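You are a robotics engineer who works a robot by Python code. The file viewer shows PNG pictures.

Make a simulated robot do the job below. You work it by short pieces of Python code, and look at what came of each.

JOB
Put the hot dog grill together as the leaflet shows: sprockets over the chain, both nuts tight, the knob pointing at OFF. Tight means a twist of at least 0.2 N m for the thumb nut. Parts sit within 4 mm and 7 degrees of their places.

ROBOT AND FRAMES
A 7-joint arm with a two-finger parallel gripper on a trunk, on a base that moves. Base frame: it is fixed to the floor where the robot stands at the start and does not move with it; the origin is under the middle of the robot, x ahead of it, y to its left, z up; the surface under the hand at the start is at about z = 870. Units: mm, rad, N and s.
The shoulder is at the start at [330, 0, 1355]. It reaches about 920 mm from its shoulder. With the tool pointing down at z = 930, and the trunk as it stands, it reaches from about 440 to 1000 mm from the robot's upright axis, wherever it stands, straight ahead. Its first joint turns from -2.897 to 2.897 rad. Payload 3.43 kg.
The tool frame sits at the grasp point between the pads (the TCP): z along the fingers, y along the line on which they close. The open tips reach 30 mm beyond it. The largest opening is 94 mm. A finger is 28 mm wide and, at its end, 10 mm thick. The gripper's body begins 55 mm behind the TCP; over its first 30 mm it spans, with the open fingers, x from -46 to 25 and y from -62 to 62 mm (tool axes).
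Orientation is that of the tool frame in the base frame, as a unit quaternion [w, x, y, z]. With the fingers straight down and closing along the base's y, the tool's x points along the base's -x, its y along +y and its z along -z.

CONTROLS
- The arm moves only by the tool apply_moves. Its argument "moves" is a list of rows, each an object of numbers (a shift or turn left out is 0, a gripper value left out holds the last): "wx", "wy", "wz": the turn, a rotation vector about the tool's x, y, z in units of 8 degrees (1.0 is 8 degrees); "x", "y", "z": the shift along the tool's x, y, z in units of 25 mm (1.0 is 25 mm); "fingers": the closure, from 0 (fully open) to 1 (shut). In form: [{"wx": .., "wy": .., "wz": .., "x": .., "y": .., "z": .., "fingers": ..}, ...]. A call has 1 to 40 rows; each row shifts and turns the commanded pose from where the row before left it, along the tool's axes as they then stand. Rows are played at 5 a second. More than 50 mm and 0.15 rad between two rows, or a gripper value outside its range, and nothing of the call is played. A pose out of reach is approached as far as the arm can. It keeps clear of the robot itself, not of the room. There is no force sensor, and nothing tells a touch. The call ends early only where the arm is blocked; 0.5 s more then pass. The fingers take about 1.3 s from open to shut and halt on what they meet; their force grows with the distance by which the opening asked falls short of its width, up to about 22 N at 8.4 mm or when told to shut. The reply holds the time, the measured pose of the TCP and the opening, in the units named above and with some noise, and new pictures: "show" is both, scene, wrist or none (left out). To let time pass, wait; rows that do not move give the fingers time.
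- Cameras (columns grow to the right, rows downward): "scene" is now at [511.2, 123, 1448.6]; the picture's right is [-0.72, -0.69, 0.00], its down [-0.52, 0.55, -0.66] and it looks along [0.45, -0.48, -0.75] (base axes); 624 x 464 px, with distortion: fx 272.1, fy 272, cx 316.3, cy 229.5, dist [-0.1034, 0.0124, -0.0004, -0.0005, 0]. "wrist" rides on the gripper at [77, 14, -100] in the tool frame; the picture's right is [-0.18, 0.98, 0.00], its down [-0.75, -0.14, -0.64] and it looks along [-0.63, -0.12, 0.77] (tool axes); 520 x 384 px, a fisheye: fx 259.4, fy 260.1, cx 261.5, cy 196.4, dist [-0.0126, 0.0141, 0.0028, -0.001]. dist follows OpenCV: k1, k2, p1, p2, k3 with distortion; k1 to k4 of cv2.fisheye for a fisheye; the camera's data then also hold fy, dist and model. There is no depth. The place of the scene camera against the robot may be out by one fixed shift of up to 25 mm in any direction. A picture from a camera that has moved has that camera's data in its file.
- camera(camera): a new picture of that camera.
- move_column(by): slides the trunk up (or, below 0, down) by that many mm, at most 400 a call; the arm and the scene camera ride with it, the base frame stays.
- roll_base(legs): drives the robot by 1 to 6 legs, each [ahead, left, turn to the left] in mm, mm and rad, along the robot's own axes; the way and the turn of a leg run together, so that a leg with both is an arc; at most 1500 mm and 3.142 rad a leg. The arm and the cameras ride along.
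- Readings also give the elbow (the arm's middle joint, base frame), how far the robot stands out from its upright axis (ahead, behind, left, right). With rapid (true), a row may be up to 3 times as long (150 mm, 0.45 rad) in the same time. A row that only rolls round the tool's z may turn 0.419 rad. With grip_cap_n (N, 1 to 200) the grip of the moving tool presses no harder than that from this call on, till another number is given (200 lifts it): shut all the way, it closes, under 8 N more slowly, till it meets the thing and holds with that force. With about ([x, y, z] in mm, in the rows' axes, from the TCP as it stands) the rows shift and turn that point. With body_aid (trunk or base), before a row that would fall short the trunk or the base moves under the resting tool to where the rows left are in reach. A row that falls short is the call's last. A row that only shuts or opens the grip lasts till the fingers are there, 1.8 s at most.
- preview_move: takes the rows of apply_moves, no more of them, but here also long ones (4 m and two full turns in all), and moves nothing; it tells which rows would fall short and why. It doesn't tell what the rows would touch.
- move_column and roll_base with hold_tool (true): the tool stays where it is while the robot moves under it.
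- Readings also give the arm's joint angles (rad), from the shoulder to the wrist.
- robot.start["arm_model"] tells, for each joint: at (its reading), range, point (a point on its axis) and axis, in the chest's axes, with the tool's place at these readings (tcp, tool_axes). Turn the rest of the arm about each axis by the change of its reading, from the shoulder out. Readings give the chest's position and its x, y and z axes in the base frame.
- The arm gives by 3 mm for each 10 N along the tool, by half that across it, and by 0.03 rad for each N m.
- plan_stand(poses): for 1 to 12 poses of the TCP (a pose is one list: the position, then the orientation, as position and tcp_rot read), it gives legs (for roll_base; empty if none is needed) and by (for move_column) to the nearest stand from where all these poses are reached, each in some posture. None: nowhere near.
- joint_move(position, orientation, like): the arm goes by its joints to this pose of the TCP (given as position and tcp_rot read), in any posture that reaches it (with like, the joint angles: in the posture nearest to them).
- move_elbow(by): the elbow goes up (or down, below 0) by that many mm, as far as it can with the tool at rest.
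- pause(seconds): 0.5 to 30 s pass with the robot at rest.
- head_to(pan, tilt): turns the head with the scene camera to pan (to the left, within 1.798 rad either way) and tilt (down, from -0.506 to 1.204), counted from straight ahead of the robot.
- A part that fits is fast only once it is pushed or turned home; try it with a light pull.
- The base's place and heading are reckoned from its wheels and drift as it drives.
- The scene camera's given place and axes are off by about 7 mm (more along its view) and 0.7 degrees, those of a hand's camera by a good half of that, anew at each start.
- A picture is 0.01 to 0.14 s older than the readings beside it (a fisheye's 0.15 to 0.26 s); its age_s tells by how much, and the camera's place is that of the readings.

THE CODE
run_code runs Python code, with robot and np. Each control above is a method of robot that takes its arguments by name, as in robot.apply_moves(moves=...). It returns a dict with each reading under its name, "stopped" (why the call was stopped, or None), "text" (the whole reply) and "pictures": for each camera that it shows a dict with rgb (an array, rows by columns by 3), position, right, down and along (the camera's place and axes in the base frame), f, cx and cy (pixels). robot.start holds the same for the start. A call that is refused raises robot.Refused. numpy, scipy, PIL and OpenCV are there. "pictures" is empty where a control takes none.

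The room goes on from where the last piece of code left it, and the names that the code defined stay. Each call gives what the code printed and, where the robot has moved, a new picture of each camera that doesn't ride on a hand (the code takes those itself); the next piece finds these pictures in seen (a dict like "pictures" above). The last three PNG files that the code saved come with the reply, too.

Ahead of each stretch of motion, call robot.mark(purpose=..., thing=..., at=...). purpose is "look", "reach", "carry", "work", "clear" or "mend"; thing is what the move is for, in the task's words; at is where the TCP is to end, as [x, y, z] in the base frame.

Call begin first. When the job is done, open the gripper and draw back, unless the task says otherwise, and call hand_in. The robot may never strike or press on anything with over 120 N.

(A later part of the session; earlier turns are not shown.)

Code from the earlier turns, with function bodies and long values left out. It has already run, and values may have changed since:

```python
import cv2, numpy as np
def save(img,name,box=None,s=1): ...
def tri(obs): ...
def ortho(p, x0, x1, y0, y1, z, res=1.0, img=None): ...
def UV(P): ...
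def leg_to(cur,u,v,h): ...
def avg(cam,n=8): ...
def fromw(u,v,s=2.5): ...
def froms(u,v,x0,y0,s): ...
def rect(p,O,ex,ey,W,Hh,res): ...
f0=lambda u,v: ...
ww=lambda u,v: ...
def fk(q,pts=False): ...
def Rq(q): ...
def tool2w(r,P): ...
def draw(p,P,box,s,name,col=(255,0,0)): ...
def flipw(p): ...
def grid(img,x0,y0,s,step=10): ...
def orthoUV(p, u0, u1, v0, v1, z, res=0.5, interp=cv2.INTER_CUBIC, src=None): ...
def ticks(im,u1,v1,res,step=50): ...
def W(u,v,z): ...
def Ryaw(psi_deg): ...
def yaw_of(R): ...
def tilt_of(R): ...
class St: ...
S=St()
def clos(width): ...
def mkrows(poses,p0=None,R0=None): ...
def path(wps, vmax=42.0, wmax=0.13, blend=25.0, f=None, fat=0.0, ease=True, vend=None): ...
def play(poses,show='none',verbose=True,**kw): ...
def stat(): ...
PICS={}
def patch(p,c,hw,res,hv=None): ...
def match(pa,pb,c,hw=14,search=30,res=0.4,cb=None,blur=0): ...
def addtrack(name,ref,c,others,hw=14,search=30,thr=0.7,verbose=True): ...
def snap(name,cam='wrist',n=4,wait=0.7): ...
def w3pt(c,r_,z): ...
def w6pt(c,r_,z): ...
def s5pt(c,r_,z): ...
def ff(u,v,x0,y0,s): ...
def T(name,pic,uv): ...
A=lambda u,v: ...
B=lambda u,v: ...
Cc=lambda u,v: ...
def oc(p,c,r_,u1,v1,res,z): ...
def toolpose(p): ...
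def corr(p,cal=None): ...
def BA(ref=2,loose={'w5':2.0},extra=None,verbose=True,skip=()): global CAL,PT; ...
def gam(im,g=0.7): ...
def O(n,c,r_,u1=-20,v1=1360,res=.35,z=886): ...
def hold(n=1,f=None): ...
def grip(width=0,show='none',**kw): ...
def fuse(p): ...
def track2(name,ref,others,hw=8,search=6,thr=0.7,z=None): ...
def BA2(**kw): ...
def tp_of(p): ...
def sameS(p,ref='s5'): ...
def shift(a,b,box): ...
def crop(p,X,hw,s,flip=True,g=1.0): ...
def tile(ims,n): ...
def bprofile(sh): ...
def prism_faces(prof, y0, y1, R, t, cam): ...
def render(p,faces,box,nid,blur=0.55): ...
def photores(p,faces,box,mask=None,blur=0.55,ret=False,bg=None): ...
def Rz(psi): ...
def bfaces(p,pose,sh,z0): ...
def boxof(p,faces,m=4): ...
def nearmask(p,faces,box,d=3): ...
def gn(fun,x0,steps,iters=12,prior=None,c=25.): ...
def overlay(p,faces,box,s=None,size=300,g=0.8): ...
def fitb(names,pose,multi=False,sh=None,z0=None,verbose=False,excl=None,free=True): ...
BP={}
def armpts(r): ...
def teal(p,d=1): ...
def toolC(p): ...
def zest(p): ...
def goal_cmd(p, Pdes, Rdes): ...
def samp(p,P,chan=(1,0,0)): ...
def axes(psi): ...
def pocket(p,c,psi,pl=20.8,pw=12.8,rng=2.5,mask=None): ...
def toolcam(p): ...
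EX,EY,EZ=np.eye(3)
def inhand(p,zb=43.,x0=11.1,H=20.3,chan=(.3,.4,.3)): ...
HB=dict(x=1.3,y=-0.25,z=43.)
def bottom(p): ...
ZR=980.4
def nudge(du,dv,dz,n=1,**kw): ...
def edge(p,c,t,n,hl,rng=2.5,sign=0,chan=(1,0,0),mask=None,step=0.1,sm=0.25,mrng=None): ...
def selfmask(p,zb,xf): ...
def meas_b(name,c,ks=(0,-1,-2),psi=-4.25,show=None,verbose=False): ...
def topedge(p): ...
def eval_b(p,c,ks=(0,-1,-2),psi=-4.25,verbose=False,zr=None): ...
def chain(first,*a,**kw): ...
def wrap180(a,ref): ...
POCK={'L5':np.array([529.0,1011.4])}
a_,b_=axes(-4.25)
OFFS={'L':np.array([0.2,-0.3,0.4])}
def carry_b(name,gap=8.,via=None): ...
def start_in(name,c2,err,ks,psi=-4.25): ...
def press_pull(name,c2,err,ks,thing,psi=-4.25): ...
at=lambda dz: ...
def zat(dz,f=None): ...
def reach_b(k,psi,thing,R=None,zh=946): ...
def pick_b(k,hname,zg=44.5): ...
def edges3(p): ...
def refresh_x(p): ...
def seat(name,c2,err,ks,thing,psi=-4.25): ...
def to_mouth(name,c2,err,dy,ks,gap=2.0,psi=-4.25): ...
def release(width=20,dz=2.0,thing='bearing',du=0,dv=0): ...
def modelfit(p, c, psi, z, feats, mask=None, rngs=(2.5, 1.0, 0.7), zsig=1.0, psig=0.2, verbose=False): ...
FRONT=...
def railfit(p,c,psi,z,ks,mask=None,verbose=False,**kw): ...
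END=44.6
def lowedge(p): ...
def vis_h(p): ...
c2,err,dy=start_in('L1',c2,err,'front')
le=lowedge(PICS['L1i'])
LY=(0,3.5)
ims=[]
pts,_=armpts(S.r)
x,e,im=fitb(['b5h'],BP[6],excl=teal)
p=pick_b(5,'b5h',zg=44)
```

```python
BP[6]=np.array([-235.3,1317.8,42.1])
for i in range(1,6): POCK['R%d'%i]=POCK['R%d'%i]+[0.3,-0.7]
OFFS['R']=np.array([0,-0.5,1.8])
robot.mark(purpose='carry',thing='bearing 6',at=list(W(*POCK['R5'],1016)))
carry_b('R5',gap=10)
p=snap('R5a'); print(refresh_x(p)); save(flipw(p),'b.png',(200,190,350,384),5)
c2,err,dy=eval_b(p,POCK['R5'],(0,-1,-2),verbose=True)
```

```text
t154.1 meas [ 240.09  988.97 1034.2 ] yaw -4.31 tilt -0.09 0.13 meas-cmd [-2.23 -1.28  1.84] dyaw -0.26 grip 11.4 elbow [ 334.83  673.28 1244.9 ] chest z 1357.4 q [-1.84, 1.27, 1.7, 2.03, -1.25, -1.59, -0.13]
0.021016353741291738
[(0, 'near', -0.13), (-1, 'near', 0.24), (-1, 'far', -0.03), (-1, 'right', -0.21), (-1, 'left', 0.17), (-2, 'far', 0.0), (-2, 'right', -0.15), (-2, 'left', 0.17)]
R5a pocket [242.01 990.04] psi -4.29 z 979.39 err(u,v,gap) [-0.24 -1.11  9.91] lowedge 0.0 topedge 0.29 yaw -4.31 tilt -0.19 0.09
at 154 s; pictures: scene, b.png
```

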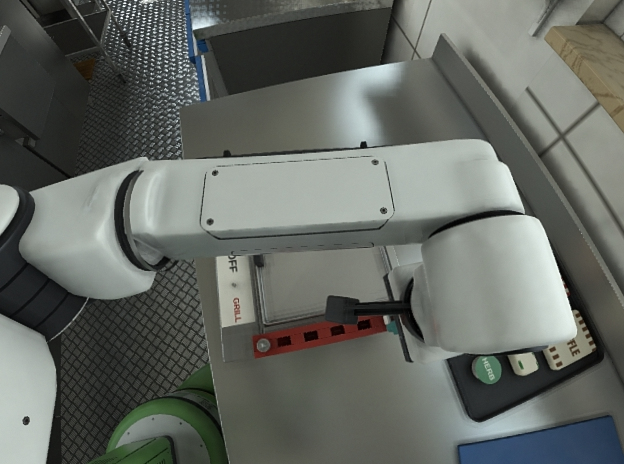

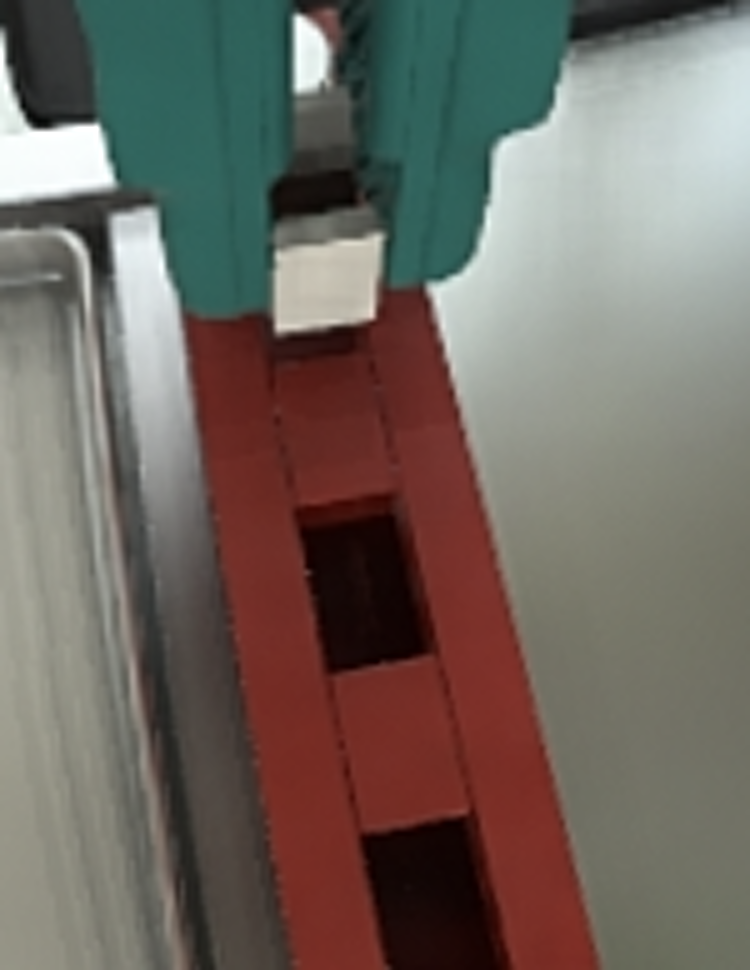

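```python
def insert_b(name,c2,err,dy,ks,thing):
    c2,err,dy=to_mouth(name,c2,err,dy,ks,gap=2.0)
    c2,err,dy=start_in(name,c2,err,ks); le=lowedge(PICS[name+'i'])
    if le is None or le>-0.45: print('not in?',le,err); return False,c2,err
    err[2]=min(err[2],-2.01)
    seat(name,c2,err,ks,thing); p=PICS[name+'p']; h=vis_h(p)
    return (h is not None and h<16),c2,err
ok,c2,err=insert_b('R5',c2,err,dy,(0,-1,-2),'bearing 6'); print(ok)
```

```text
R5m0 pocket [240.14 989.01] psi -4.17 z 979.14 err(u,v,gap) [0.07 0.02 2.72] lowedge 0.02 topedge 0.21 yaw -4.21 tilt -0.22 -0.02
R5i pocket [240.93 989.49] psi -4.35 z 981.58 err(u,v,gap) [-0.1   0.59 -5.41] lowedge -1.04 topedge 0.24 yaw -4.40 tilt -0.14 0.16
R5p pocket [241.29 989.14] psi -4.27 z 980.71 err(u,v,gap) [ 0.15  0.73 -9.75] lowedge -3.2 topedge 0.24 yaw -4.28 tilt -0.22 0.05
showing 14.204033546894777
True
at 156 s; pictures: scene, a.png, b.png
```

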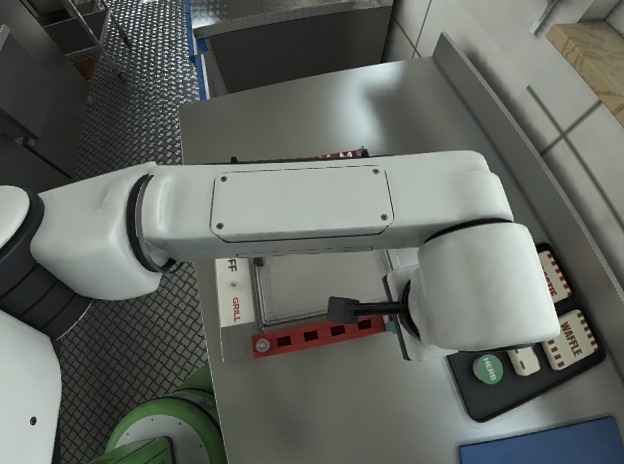

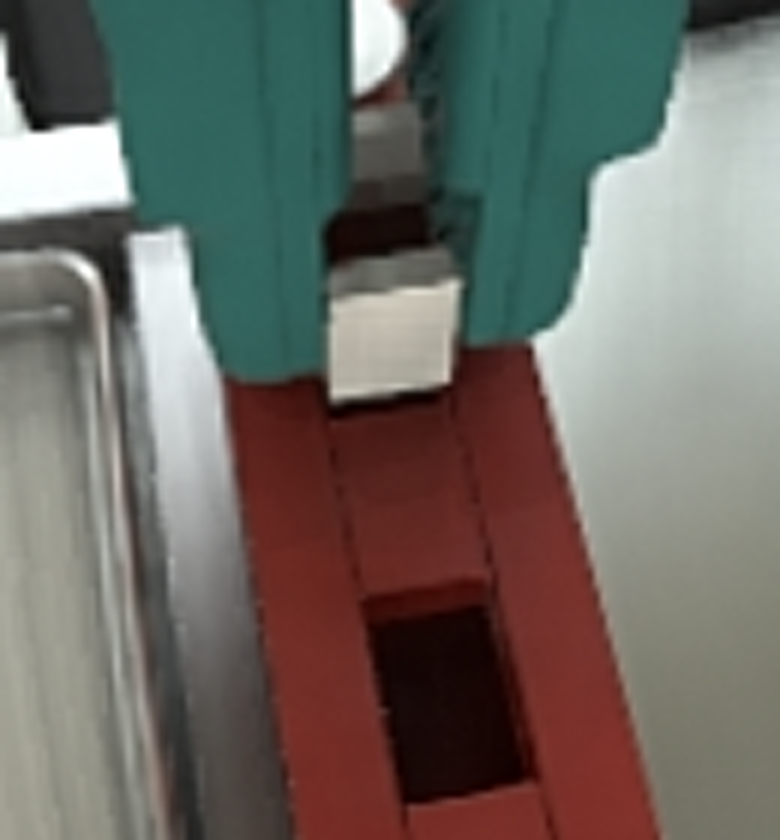

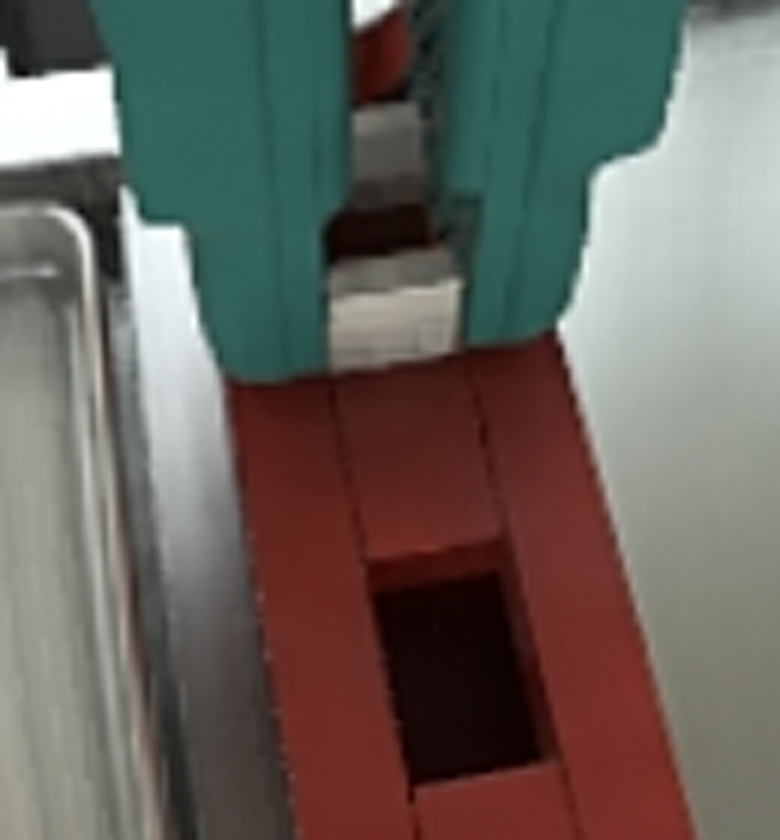

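```python
AIM=np.array([0.0,-0.15])
for i in range(1,6): POCK['R%d'%i]=UV(W(241.2,989.4,0)-a_*40*(5-i))[0][:2]
OFFS['R']=np.array([-0.8,-1.0,1.8])
def cycle(k,psi,name,ks,n):
    global LY
    play(release(dz=2.5,dv=-0.3,thing='bearing %d'%(n-1)),verbose=False)
    if S.r['grip_width']<18: raise RuntimeError('not open')
    LY=(0,3.5)
    p=reach_b(k,psi,'bearing %d'%n)
    p=pick_b(k,'b%dh'%k,zg=44)
    robot.mark(purpose='carry',thing='bearing %d'%n,at=list(W(*POCK[name],1016)))
    carry_b(name,gap=9 if ks!='front' else 11)
    p=snap(name+'a'); dx=refresh_x(p); print('dx',dx); save(flipw(p),'c.png',(200,190,350,384),4)
    if ks=='front': LY=(3.2,1.6)
    c2,err,dy=eval_b(p,POCK[name],ks,verbose=True)
    if abs(dx)>0.6 or np.abs(err[:2]).max()>3: return False,c2,err
    return insert_b(name,c2,err,dy,ks,'bearing %d'%n)
ok,c2,err=cycle(6,42.1,'R4',(0,-1,-2),7); print(ok)
```

```text
t162.2 meas [-236.44 1316.15  949.  ] yaw 42.06 tilt 0.10 -0.06 meas-cmd [-1.14 -1.65  3.  ] dyaw -0.04 grip 20.4 elbow [ -15.61 1074.95 1208.7 ] chest z 1355.6 q [-0.09, 1.15, 1.29, 0.75, -1.08, -1.44, -1.37]
fit [-233.07 1318.57   39.16] was [-235.3 1317.8   42.1] rms 9.6
t164.4 meas [-232.55 1319.83  920.6 ] yaw 39.17 tilt 0.04 -0.16 meas-cmd [-0.51 -1.29  2.06] dyaw -0.01 grip 11.5 elbow [ -32.59 1070.39 1203.9 ] chest z 1355.6 q [-0.05, 1.12, 1.28, 0.65, -1.07, -1.39, -1.27]
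in hand {'x': -0.1777996931225232, 'y': -0.25, 'z': 43.61015722618442} z pic/read/cmd 920.2201847903638 920.6 918.5362457947367 top 0.47429066523907615
t169.1 meas [ 245.26  951.01 1030.3 ] yaw -4.17 tilt -0.23 0.04 meas-cmd [ 0.03  0.66 -0.91] dyaw -0.12 grip 11.5 elbow [ 330.45  630.06 1246.7 ] chest z 1355.9 q [-1.96, 1.28, 1.74, 2.11, -1.24, -1.57, -0.1]
dx 0.052637936919930794
[(0, 'near', -0.12), (-1, 'near', 0.12), (-1, 'far', -0.02), (-1, 'right', -0.14), (-1, 'left', 0.15), (-2, 'far', 0.02), (-2, 'right', -0.15), (-2, 'left', 0.14)]
R4a pocket [243.27 950.84] psi -4.23 z 976.90 err(u,v,gap) [0.78 0.32 8.99] lowedge 0.0 topedge 0.19 yaw -4.16 tilt -0.16 0.13
R4m0 pocket [242.56 949.68] psi -4.30 z 981.92 err(u,v,gap) [ 0.05 -0.59 -0.9 ] lowedge -0.01 topedge 0.19 yaw -4.29 tilt -0.25 0.28
R4i pocket [244.06 950.25] psi -4.33 z 980.37 err(u,v,gap) [ 0.18  0.48 -1.99] lowedge -0.04 topedge 0.18 yaw -4.24 tilt -0.21 0.18
not in? -0.03829146549107776 [ 0.18  0.48 -1.99]
False
at 171 s; pictures: scene, c.png, a.png, b.png
```

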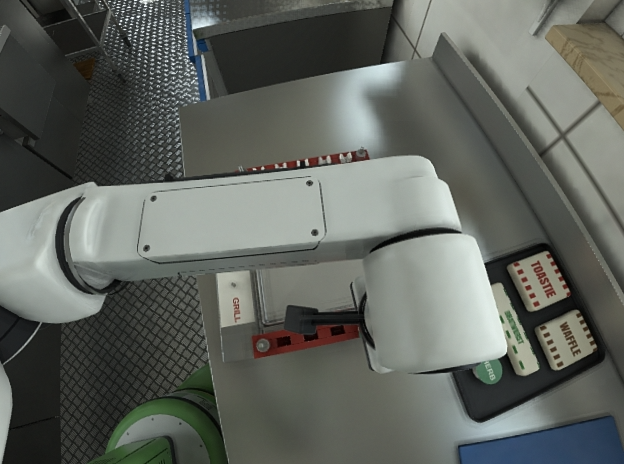

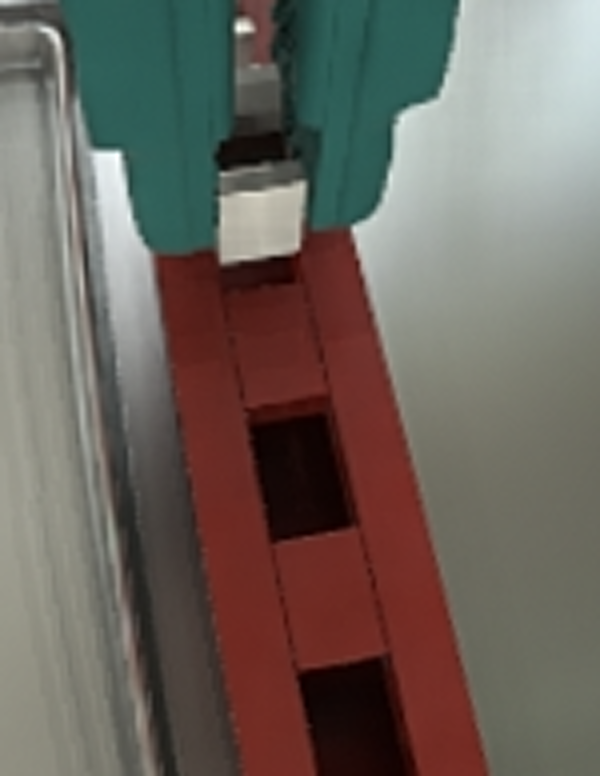

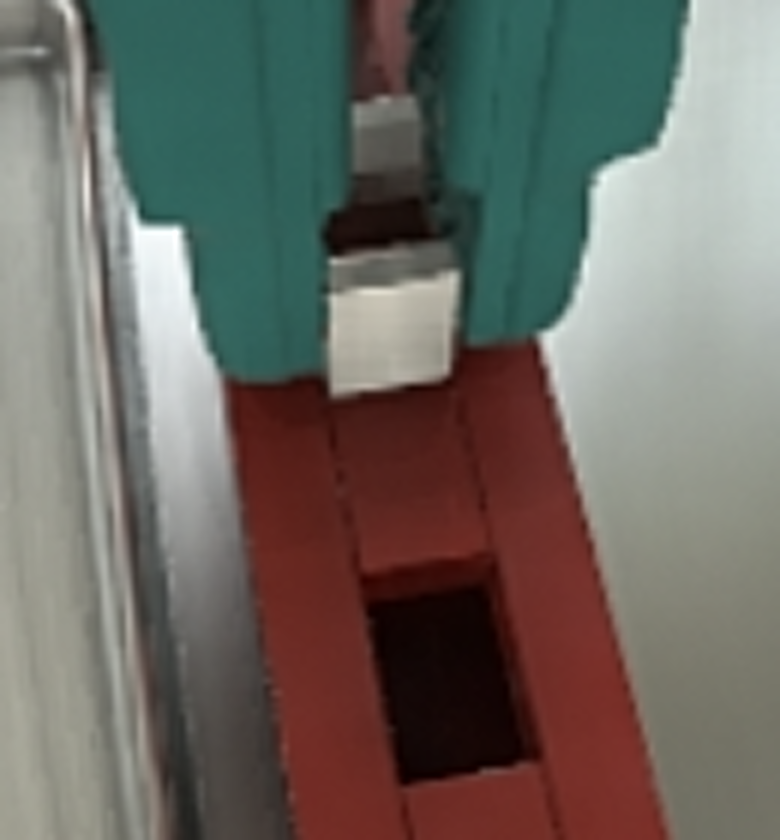

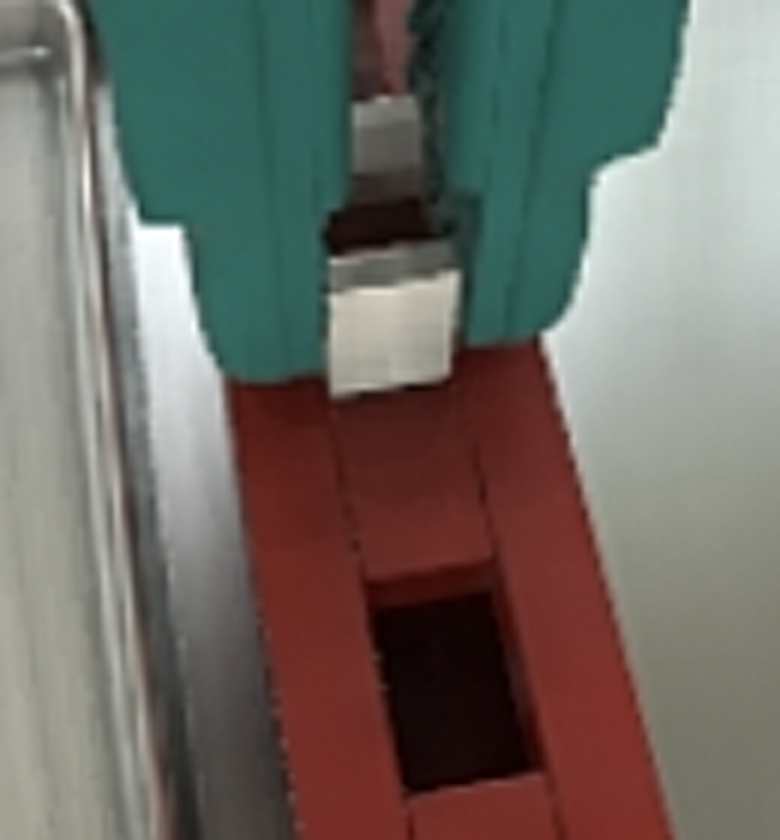

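```python
P0=S.p.copy(); play([(P0+W(-0.1,0.45,-0.3),S.R,None),(P0+W(-0.1,0.45,-2.5),S.R,None)],verbose=False)
c2,err,dy=meas_b('R4j',c2,(0,-1,-2),show='a.png'); le=lowedge(PICS['R4j'])
if le<-0.45: print(seat('R4',c2,err,(0,-1,-2),'bearing 7'))
```

```text
R4j pocket [244.32 950.62] psi -4.24 z 979.88 err(u,v,gap) [-0.28  0.47 -4.75] lowedge -0.71 topedge 0.17 yaw -4.20 tilt -0.13 0.24
R4p pocket [244.25 949.81] psi -4.32 z 979.51 err(u,v,gap) [-0.06  0.8  -9.07] lowedge -2.7 topedge 0.14 yaw -4.28 tilt -0.20 0.23
showing 15.309994268417348
False
at 172 s; pictures: scene, a.png, b.png
```

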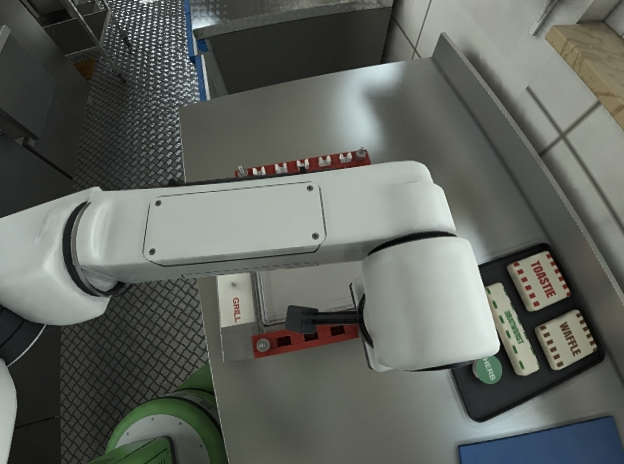

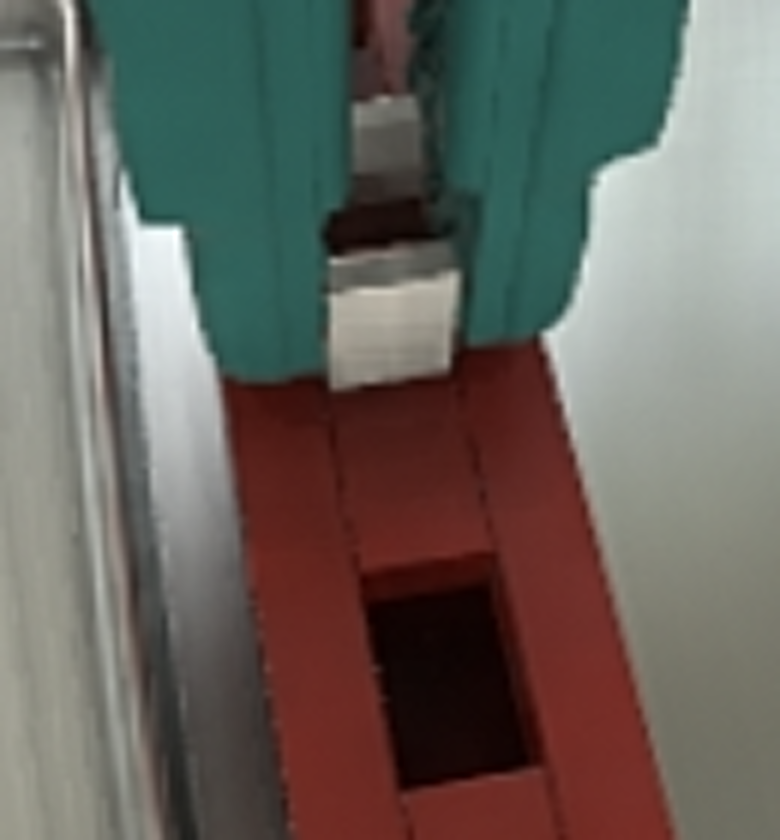

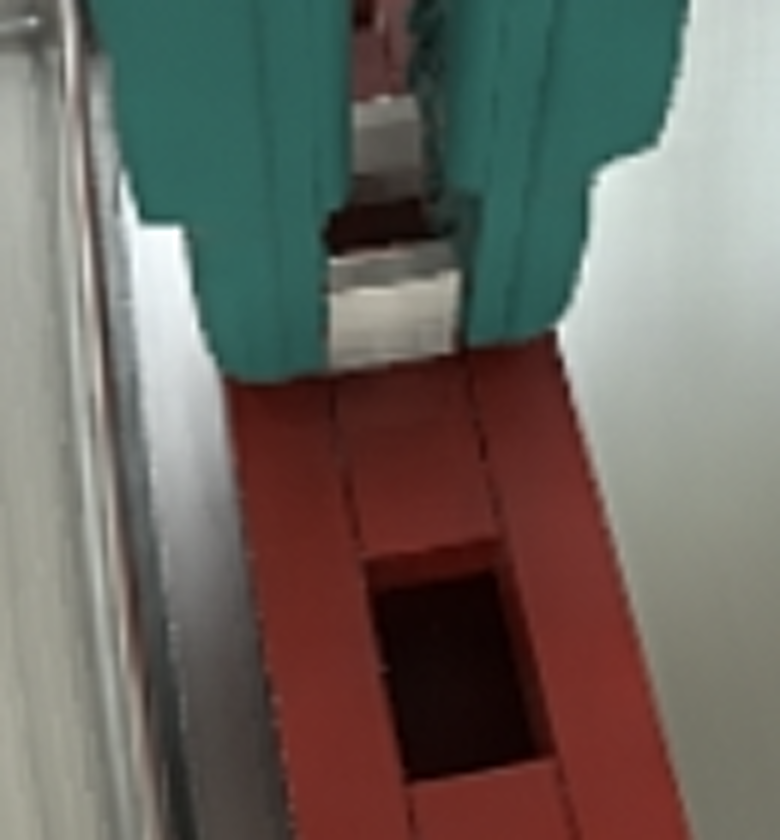

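```python
def start_in(name,c2,err,ks,psi=-4.25):
    d=AIM-err[:2]; P=S.p.copy(); g=max(err[2],0)
    play([(P+W(d[0],d[1],-g*0.4),S.R,None),(P+W(d[0],d[1],-g-1.2),S.R,None),(P+W(d[0],d[1],-g-4.0),S.R,None)],verbose=False)
    S.zmouth=P[2]-err[2]
    return meas_b(name+'i',c2,ks,psi,show='b.png')
BP[7]=np.array([-282,1310.3,88.2])
ok,c2,err=cycle(7,88.2,'R3',(0,-1,-2),8); print(ok)
```

```text
t177.5 meas [-283.01 1306.49  947.8 ] yaw 87.85 tilt 0.00 0.00 meas-cmd [-1.01 -3.81  1.8 ] dyaw -0.35 grip 20.6 elbow [ -59.01 1072.97 1213.  ] chest z 1356.1 q [0.03, 1.13, 1.2, 0.68, -1.01, -1.45, -2.2]
fit [-281.38 1309.93   87.7 ] was [-282.  1310.3   88.2] rms 9.8
t179.8 meas [-282.15 1309.63  920.9 ] yaw 87.85 tilt 0.06 -0.10 meas-cmd [-0.29 -4.3   1.98] dyaw -0.16 grip 11.4 elbow [ -71.1  1067.05 1206.7 ] chest z 1356.1 q [0.07, 1.12, 1.18, 0.58, -1.0, -1.39, -2.15]
in hand {'x': -0.7203711744398031, 'y': -0.25, 'z': 44.529653884060934} z pic/read/cmd 921.7589964992092 920.9 918.9230262851863 top 0.35696968212721814
t184.7 meas [ 250.31  908.01 1034.2 ] yaw -4.06 tilt 0.16 0.20 meas-cmd [ 2.09 -1.91  2.07] dyaw -0.01 grip 11.4 elbow [ 325.41  586.39 1273.4 ] chest z 1355.6 q [-2.08, 1.37, 1.8, 2.18, -1.27, -1.5, -0.07]
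dx 1.3440057665109677
[(0, 'near', -0.04), (-1, 'near', 0.1), (-1, 'far', -0.15), (-1, 'right', -0.19), (-1, 'left', 0.16), (-2, 'far', 0.07), (-2, 'right', -0.14), (-2, 'left', 0.17)]
R3a pocket [247.29 911.69] psi -4.29 z 977.84 err(u,v,gap) [ 3.   -2.96 10.66] lowedge 0.0 topedge 0.36 yaw -4.04 tilt 0.21 0.24
False
at 185 s; pictures: scene, a.png, c.png
```

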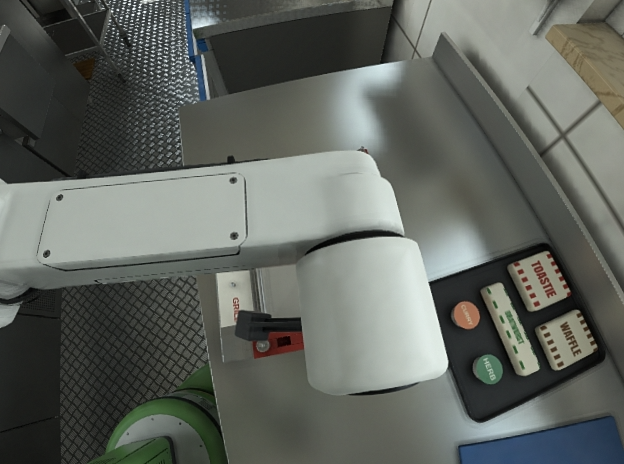

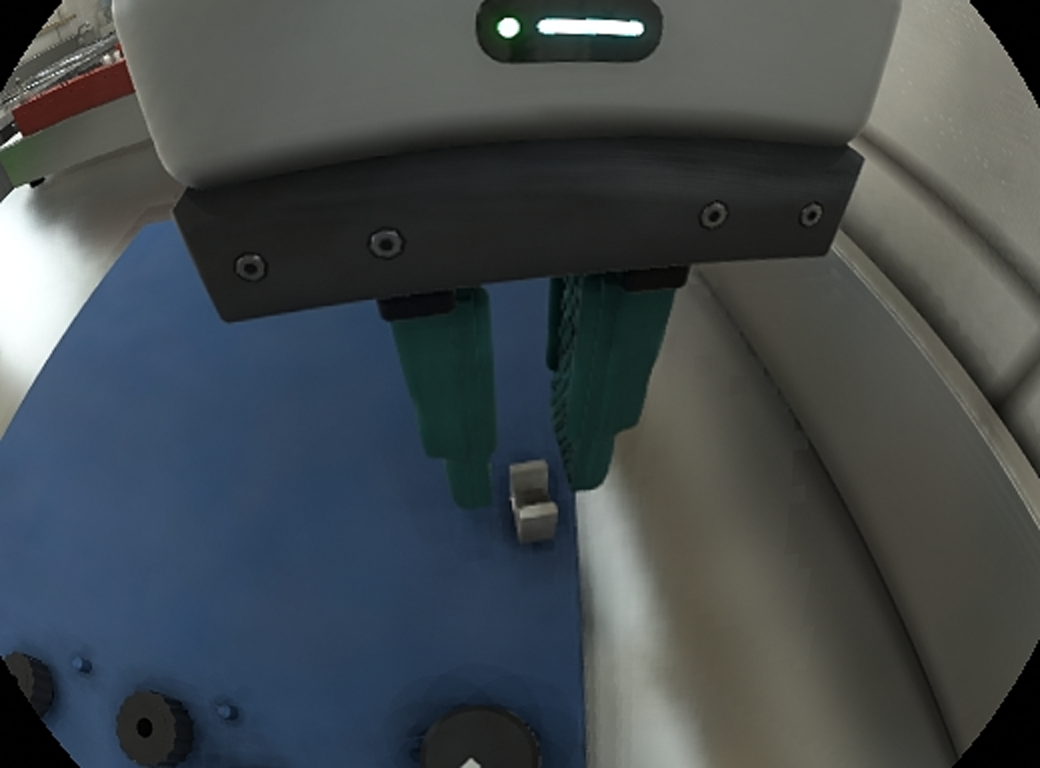

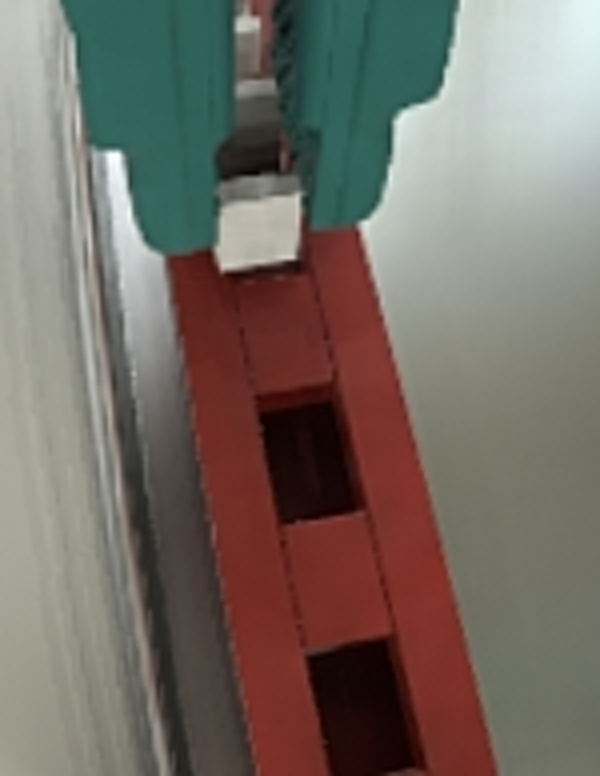

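```python
def sides(p,x,z):
    q=toolcam(p); out=[]
    for zz in (z-4,z-15):
        l=edge(q,np.array([x+10,6,zz]),EZ,EY,3,1.5,-1,(0,0,1) if zz>z-8 else (1,0,0))[0]; r_=edge(q,np.array([x+10,-6,zz]),EZ,EY,3,1.5,1,(0,0,1) if zz>z-8 else (1,0,0))[0]
        out+=[None if l is None else round(float(l),2),None if r_ is None else round(float(r_),2)]
    return out
for n,x,z in (('L5b',1.3,43),('L4a',-1.0,40.1),('L3a',-0.5,44.7),('L2a',0.76,45.7),('R5a',0.37,43.3),('R4a',-0.1,43),('R3a',-0.72,47.4),('R3a',0.62,44.5)):
    print(n,x,z,sides(PICS[n],x,z))
save(tile([cv2.resize(gam(flipw(PICS[n]),.6)[195:270,245:290],None,fx=10,fy=10,interpolation=cv2.INTER_CUBIC) for n in ('b7c','R3a','L2a')],3),'a.png')
```

```text
L5b 1.3 43 [-0.27, -0.15, -0.43, -0.24]
L4a -1.0 40.1 [-0.66, -0.33, -0.85, -0.5]
L3a -0.5 44.7 [-0.3, -0.4, -0.67, -0.17]
L2a 0.76 45.7 [-0.27, -0.23, -0.42, -0.38]
R5a 0.37 43.3 [-0.37, -0.26, -0.56, -0.39]
R4a -0.1 43 [-0.44, -0.34, -0.65, -0.45]
R3a -0.72 47.4 [-0.21, -0.23, -0.63, -0.15]
R3a 0.62 44.5 [-0.02, 0.18, -0.45, 0.28]
at 185 s; pictures: a.png
```

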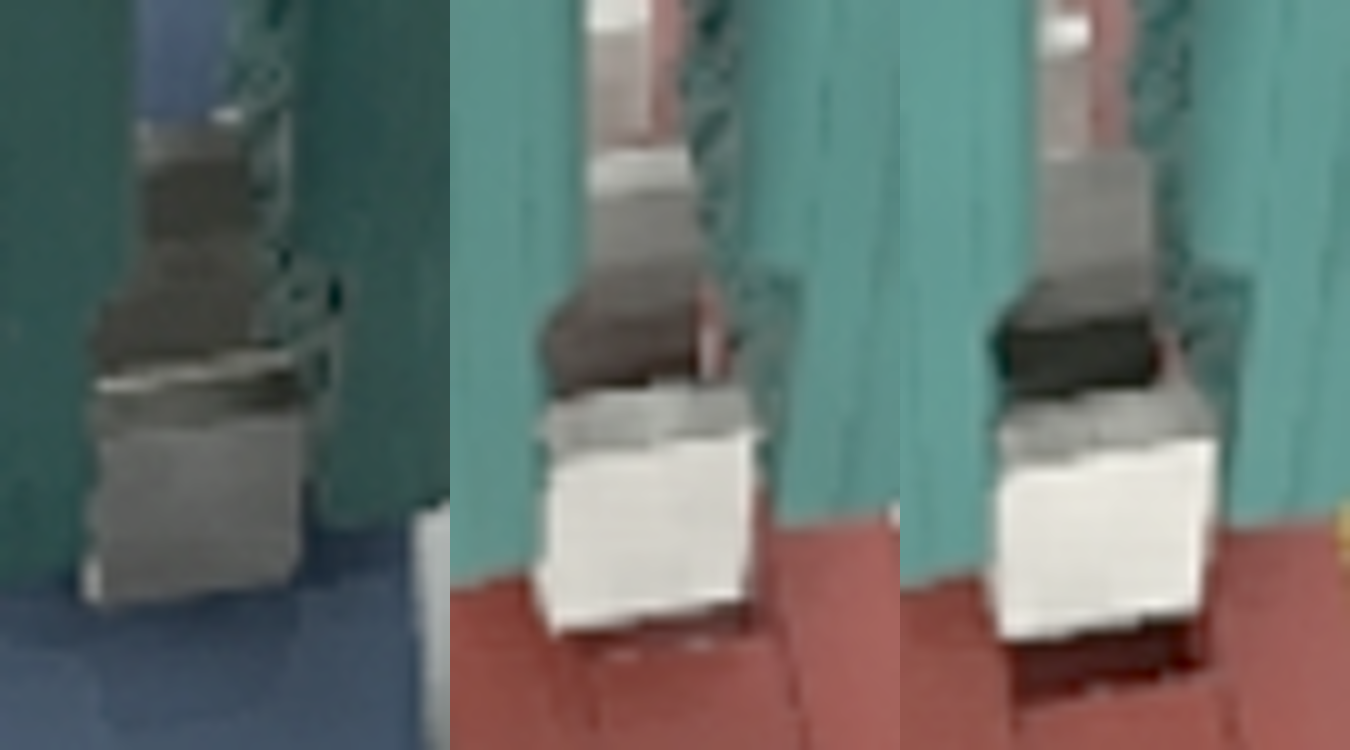

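```python
HB.update(x=-0.72,z=47.5); print(refresh_x(PICS['R3a']))
c2,err,dy=eval_b(PICS['R3a'],POCK['R3'],(0,-1,-2))
ok,c2,err=insert_b('R3',c2,err,dy,(0,-1,-2),'bearing 8'); print(ok)
```

```text
-0.0068103107623720405
R3a pocket [247.29 911.69] psi -4.28 z 977.83 err(u,v,gap) [ 2.91 -1.6   7.7 ] lowedge -0.0 topedge -0.14 yaw -4.04 tilt 0.21 0.24
R3m0 pocket [247.43 910.07] psi -4.25 z 981.51 err(u,v,gap) [-0.81  0.67  0.44] lowedge 0.02 topedge -0.13 yaw -4.00 tilt 0.16 0.09
R3i pocket [247.8  910.11] psi -4.28 z 980.85 err(u,v,gap) [-0.3   0.01 -4.5 ] lowedge -0.95 topedge -0.16 yaw -4.10 tilt 0.19 0.17
R3p pocket [247.72 910.59] psi -4.26 z 980.91 err(u,v,gap) [-0.27 -0.04 -8.56] lowedge -3.17 topedge -0.17 yaw -4.07 tilt 0.21 0.19
showing 14.615796276181925
True
at 187 s; pictures: scene, a.png, b.png
```

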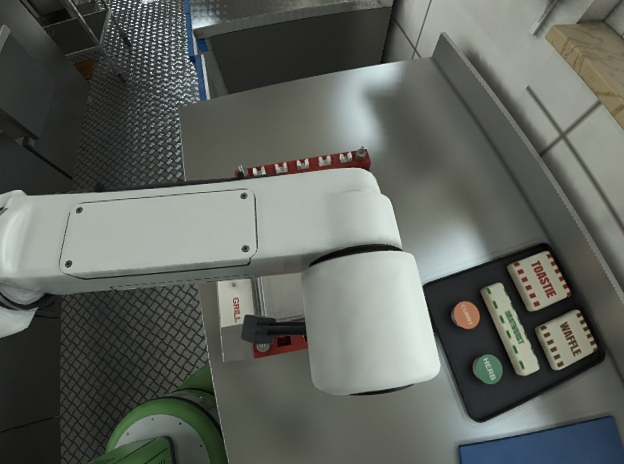

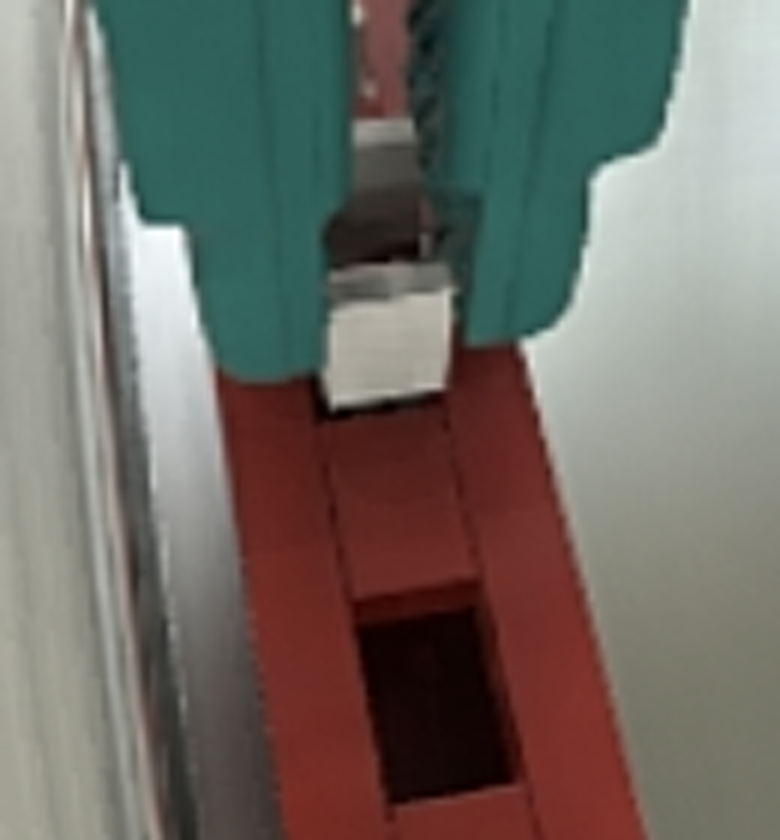

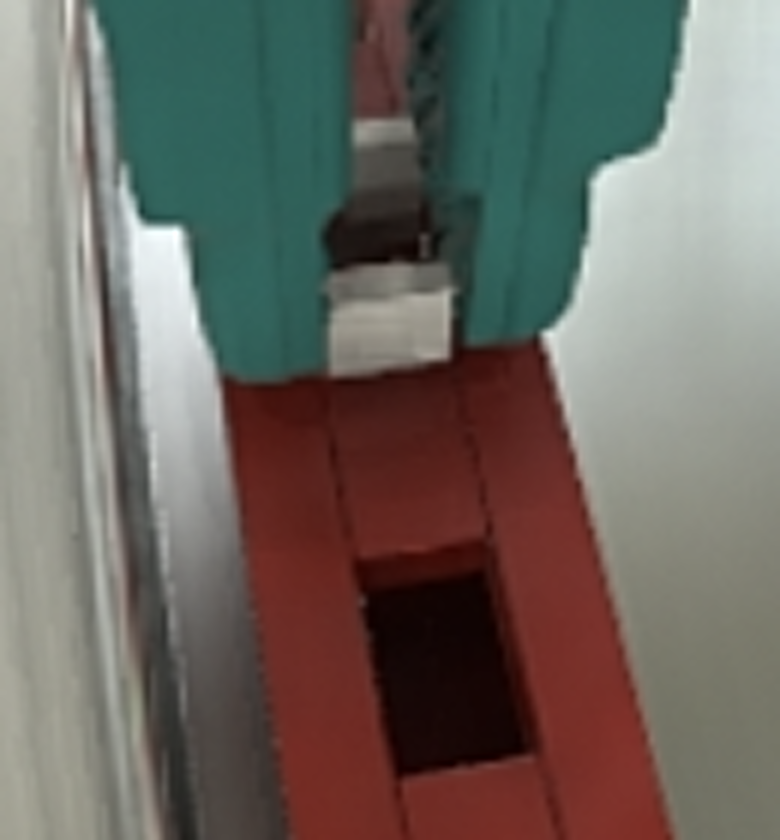

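```python
def cycle(k,psi,name,ks,n):
    global LY
    play(release(dz=2.5,dv=-0.3,thing='bearing %d'%(n-1)),verbose=False)
    if S.r['grip_width']<18: raise RuntimeError('not open')
    LY=(0,3.5)
    p=reach_b(k,psi,'bearing %d'%n)
    p=pick_b(k,'b%dh'%k,zg=43.8)
    robot.mark(purpose='carry',thing='bearing %d'%n,at=list(W(*POCK[name],1016)))
    carry_b(name,gap=9 if ks!='front' else 11)
    p=snap(name+'a'); x0=HB['x']; dx=refresh_x(p); print('dx',dx); save(flipw(p),'c.png',(200,190,350,384),4)
    if dx>0.6: HB['x']=x0; HB['z']+=dx/0.46; refresh_x(p)
    if ks=='front': LY=(3.2,1.6)
    c2,err,dy=eval_b(p,POCK[name],ks,verbose=True)
    if dx<-0.6 or np.abs(err[:2]).max()>3.5: return False,c2,err
    return insert_b(name,c2,err,dy,ks,'bearing %d'%n)
OFFS['R']=np.array([0,-0.7,1.5])
ok,c2,err=cycle(8,-4.8,'R2',(0,-1),9); print(ok)
save(flipw(PICS['b8h']),'a.png',None,2)
```

```text
t192.6 meas [-371.07 1206.14  949.2 ] yaw -4.89 tilt 0.02 0.11 meas-cmd [ 0.23 -3.91  3.2 ] dyaw -0.09 grip 20.2 elbow [ -72.69 1065.6  1207.5 ] chest z 1355.6 q [0.08, 1.13, 1.38, 0.97, -1.11, -1.47, -0.94]
fit [-369.49 1209.81   -6.58] was [-371.3  1210.06   -4.76] rms 11.5
t194.8 meas [-372.03 1211.5   921.7 ] yaw -6.56 tilt 0.04 0.23 meas-cmd [-1.13 -2.71  4.05] dyaw -0.16 grip 11.3 elbow [ -85.21 1061.1  1196.8 ] chest z 1355.5 q [0.11, 1.12, 1.41, 0.87, -1.12, -1.4, -0.87]
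in hand {'x': 0.6290833059698144, 'y': -0.25, 'z': 44.13392037306709} z pic/read/cmd 920.1676914287294 921.7 917.6526210169886 top 0.07248749062417126
t200.1 meas [ 250.15  867.98 1032.8 ] yaw -4.17 tilt -0.11 0.02 meas-cmd [-0.15 -3.1   0.77] dyaw -0.12 grip 11.2 elbow [ 307.98  549.28 1291.3 ] chest z 1355.4 q [-2.19, 1.42, 1.85, 2.23, -1.28, -1.45, -0.01]
dx -0.14590561613440167
[(0, 'near', -0.05), (-1, 'near', 0.08), (-1, 'far', -0.03), (-1, 'right', -0.2), (-1, 'left', 0.2)]
R2a pocket [250.58 870.85] psi -4.25 z 979.95 err(u,v,gap) [ 0.82 -1.38  8.8 ] lowedge 0.0 topedge 0.22 yaw -4.11 tilt -0.17 0.04
R2m0 pocket [250.46 871.37] psi -4.25 z 978.78 err(u,v,gap) [0.56 0.37 2.49] lowedge 0.03 topedge 0.19 yaw -4.21 tilt -0.22 -0.04
R2i pocket [250.08 869.49] psi -4.25 z 980.55 err(u,v,gap) [-0.23  0.05 -4.61] lowedge -1.09 topedge 0.13 yaw -4.29 tilt -0.19 0.02
R2p pocket [250.7  871.29] psi -4.25 z 980.54 err(u,v,gap) [ 0.13  0.15 -9.41] lowedge -3.59 topedge 0.09 yaw -4.20 tilt -0.22 0.01
showing 13.568225422780955
True
at 202 s; pictures: scene, c.png, b.png, a.png
```

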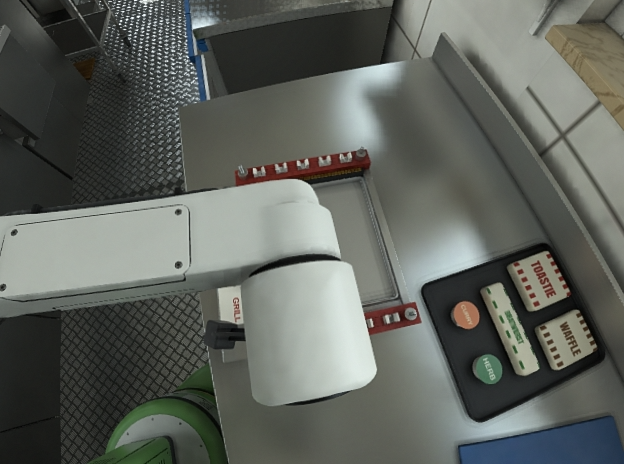

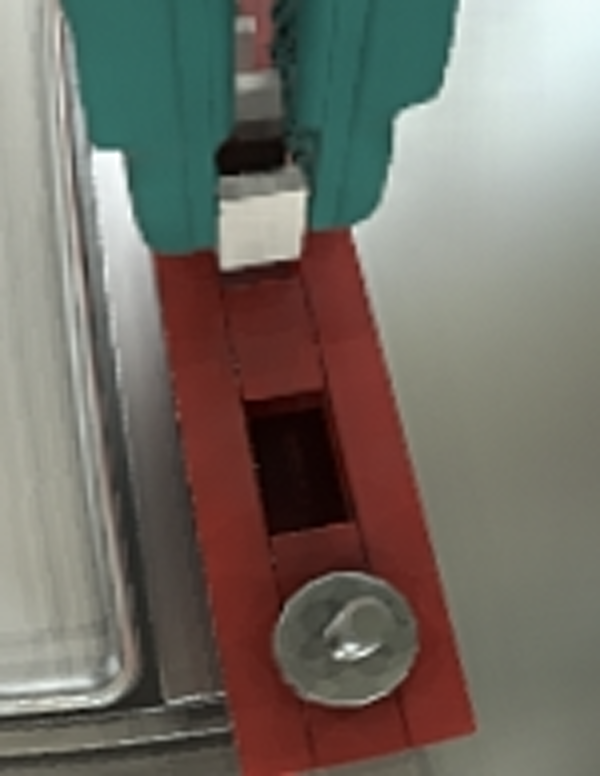

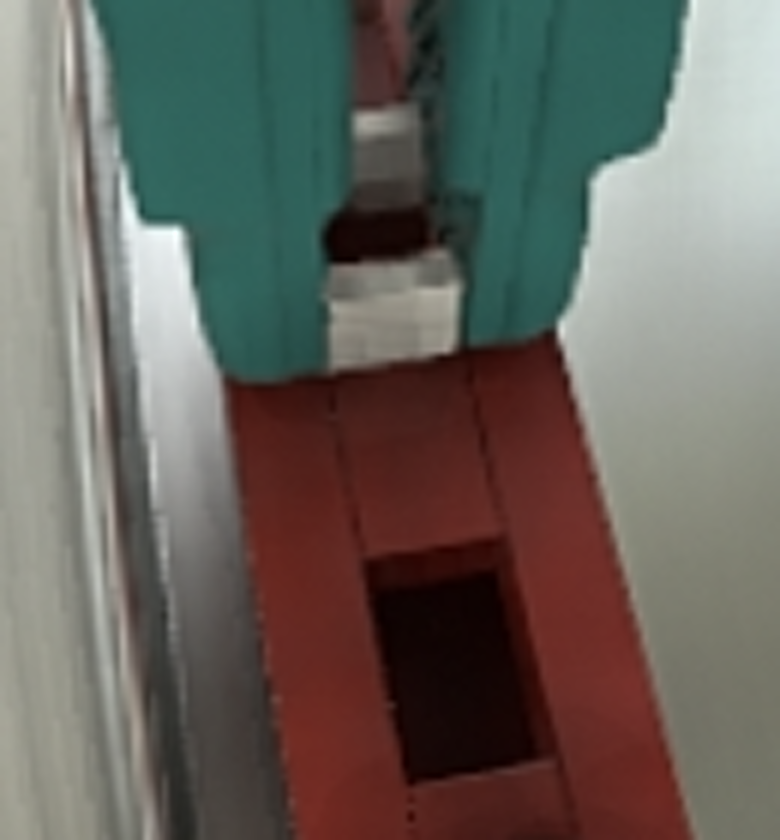

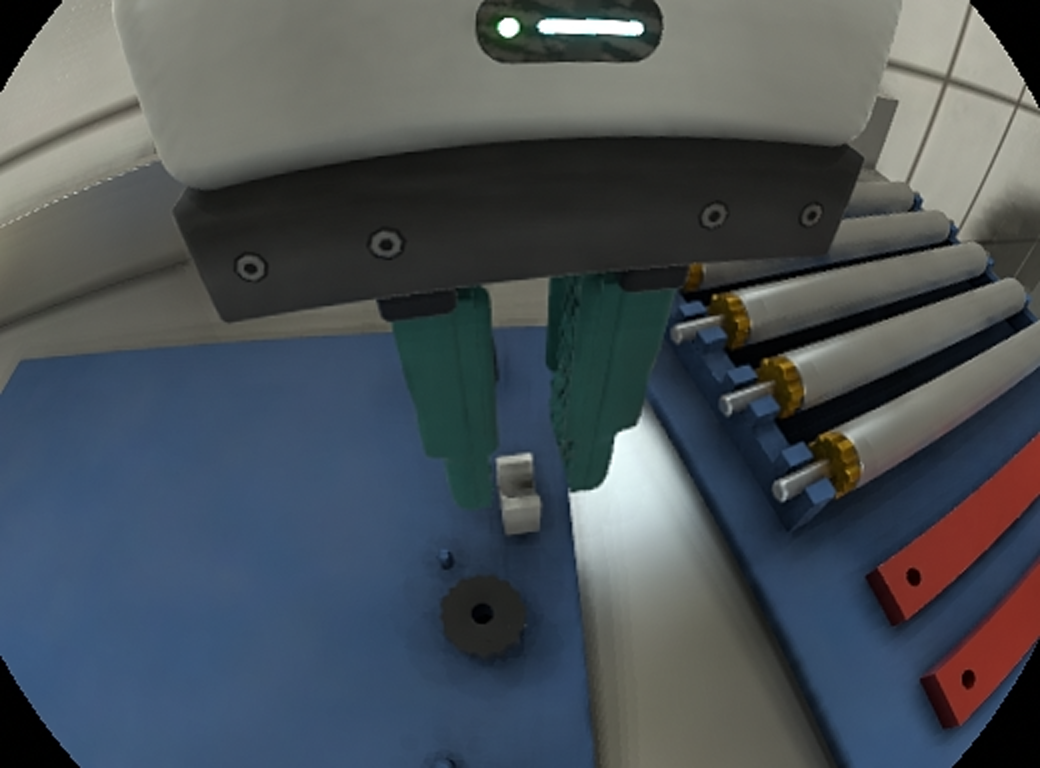

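```python
play(release(dz=2.5,dv=-0.1,thing='bearing 9'),verbose=False); print(S.r['grip_width'])
LY=(0,3.5); BP[9]=np.array([-329,1037.2,-1.3]); R=Ryaw(-1.3); c=UV(S.p)[0]
robot.mark(purpose='reach',thing='bearing 10',at=list(W(-329,1037.2,921)))
play(path([(W(c[0],c[1],1078),S.R),(W(-20,1058,1075),R),(W(-318,1052,1000),R),(W(-329,1039.5,944.5),R)],blend=30,vend=10))
p=snap('b9h'); save(flipw(p),'a.png',None,2)
p=pick_b(9,'b9h',zg=43.8)
robot.mark(purpose='carry',thing='bearing 10',at=list(W(*POCK['R1'],1016)))
c=UV(S.p)[0]; tg=POCK['R1']; R=Ryaw(-4.05); Pt=W(tg[0],tg[1],ZR+11)-R@np.array([HB['x'],HB['y'],HB['z']])-W(*OFFS['R']); t=UV(Pt)[0]
play(path([(W(c[0],c[1],975),S.R),(W(-200,1062,1060),R),(W(-10,1050,1085),R),(W(t[0]-20,t[1]+16,1088),R),(W(t[0],t[1],t[2]+28),R),(Pt,R)],blend=24,vend=6))
p=snap('R1a'); x0=HB['x']; dx=refresh_x(p); print('dx',dx); save(flipw(p),'c.png',(200,190,350,384),4)
if dx>0.6: HB['x']=x0; HB['z']+=dx/0.46; refresh_x(p)
LY=(3.2,1.6)
c2,err,dy=eval_b(p,POCK['R1'],'front',verbose=True)
```

```text
20.2
t208.2 meas [-327.13 1036.74  945.5 ] yaw -1.92 tilt 0.14 0.09 meas-cmd [ 1.87 -2.76  1.  ] dyaw -0.62 grip 20.2 elbow [   1.38 1046.71 1165.9 ] chest z 1355.6 q [-0.16, 1.04, 1.61, 1.67, -1.03, -1.59, -1.49]
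fit [-327.99 1036.51   -1.18] was [-329.  1037.2   -1.3] rms 10.0
t210.4 meas [-330.93 1036.92  921.6 ] yaw -1.22 tilt 0.16 0.20 meas-cmd [-0.36 -2.29  2.14] dyaw -0.49 grip 11.5 elbow [  -0.31 1042.98 1157.2 ] chest z 1355.6 q [-0.15, 1.0, 1.63, 1.62, -1.0, -1.55, -1.47]
in hand {'x': -0.5435478463769119, 'y': -0.25, 'z': 44.678330513942335} z pic/read/cmd 921.3562117507857 921.6 919.4587302184468 top 0.38752569500354994
t215.6 meas [ 253.42  831.16 1036.  ] yaw -4.28 tilt -0.04 -0.23 meas-cmd [0.08 1.15 1.42] dyaw -0.23 grip 11.4 elbow [ 283.    505.04 1306.6 ] chest z 1356.7 q [-2.31, 1.46, 1.88, 2.27, -1.28, -1.41, 0.08]
dx -0.029289586469527507
[('endL', 0.02), ('endR', -0.02), ('sL1', 0.02), ('sL2', -0.01), ('sR1', 0.02), ('sR2', -0.03)]
R1a pocket [254.06 830.95] psi -4.24 z 980.46 err(u,v,gap) [ 0.43  0.53 10.81] lowedge -0.0 topedge 0.19 yaw -4.22 tilt -0.11 -0.20
at 216 s; pictures: scene, a.png, c.png
```

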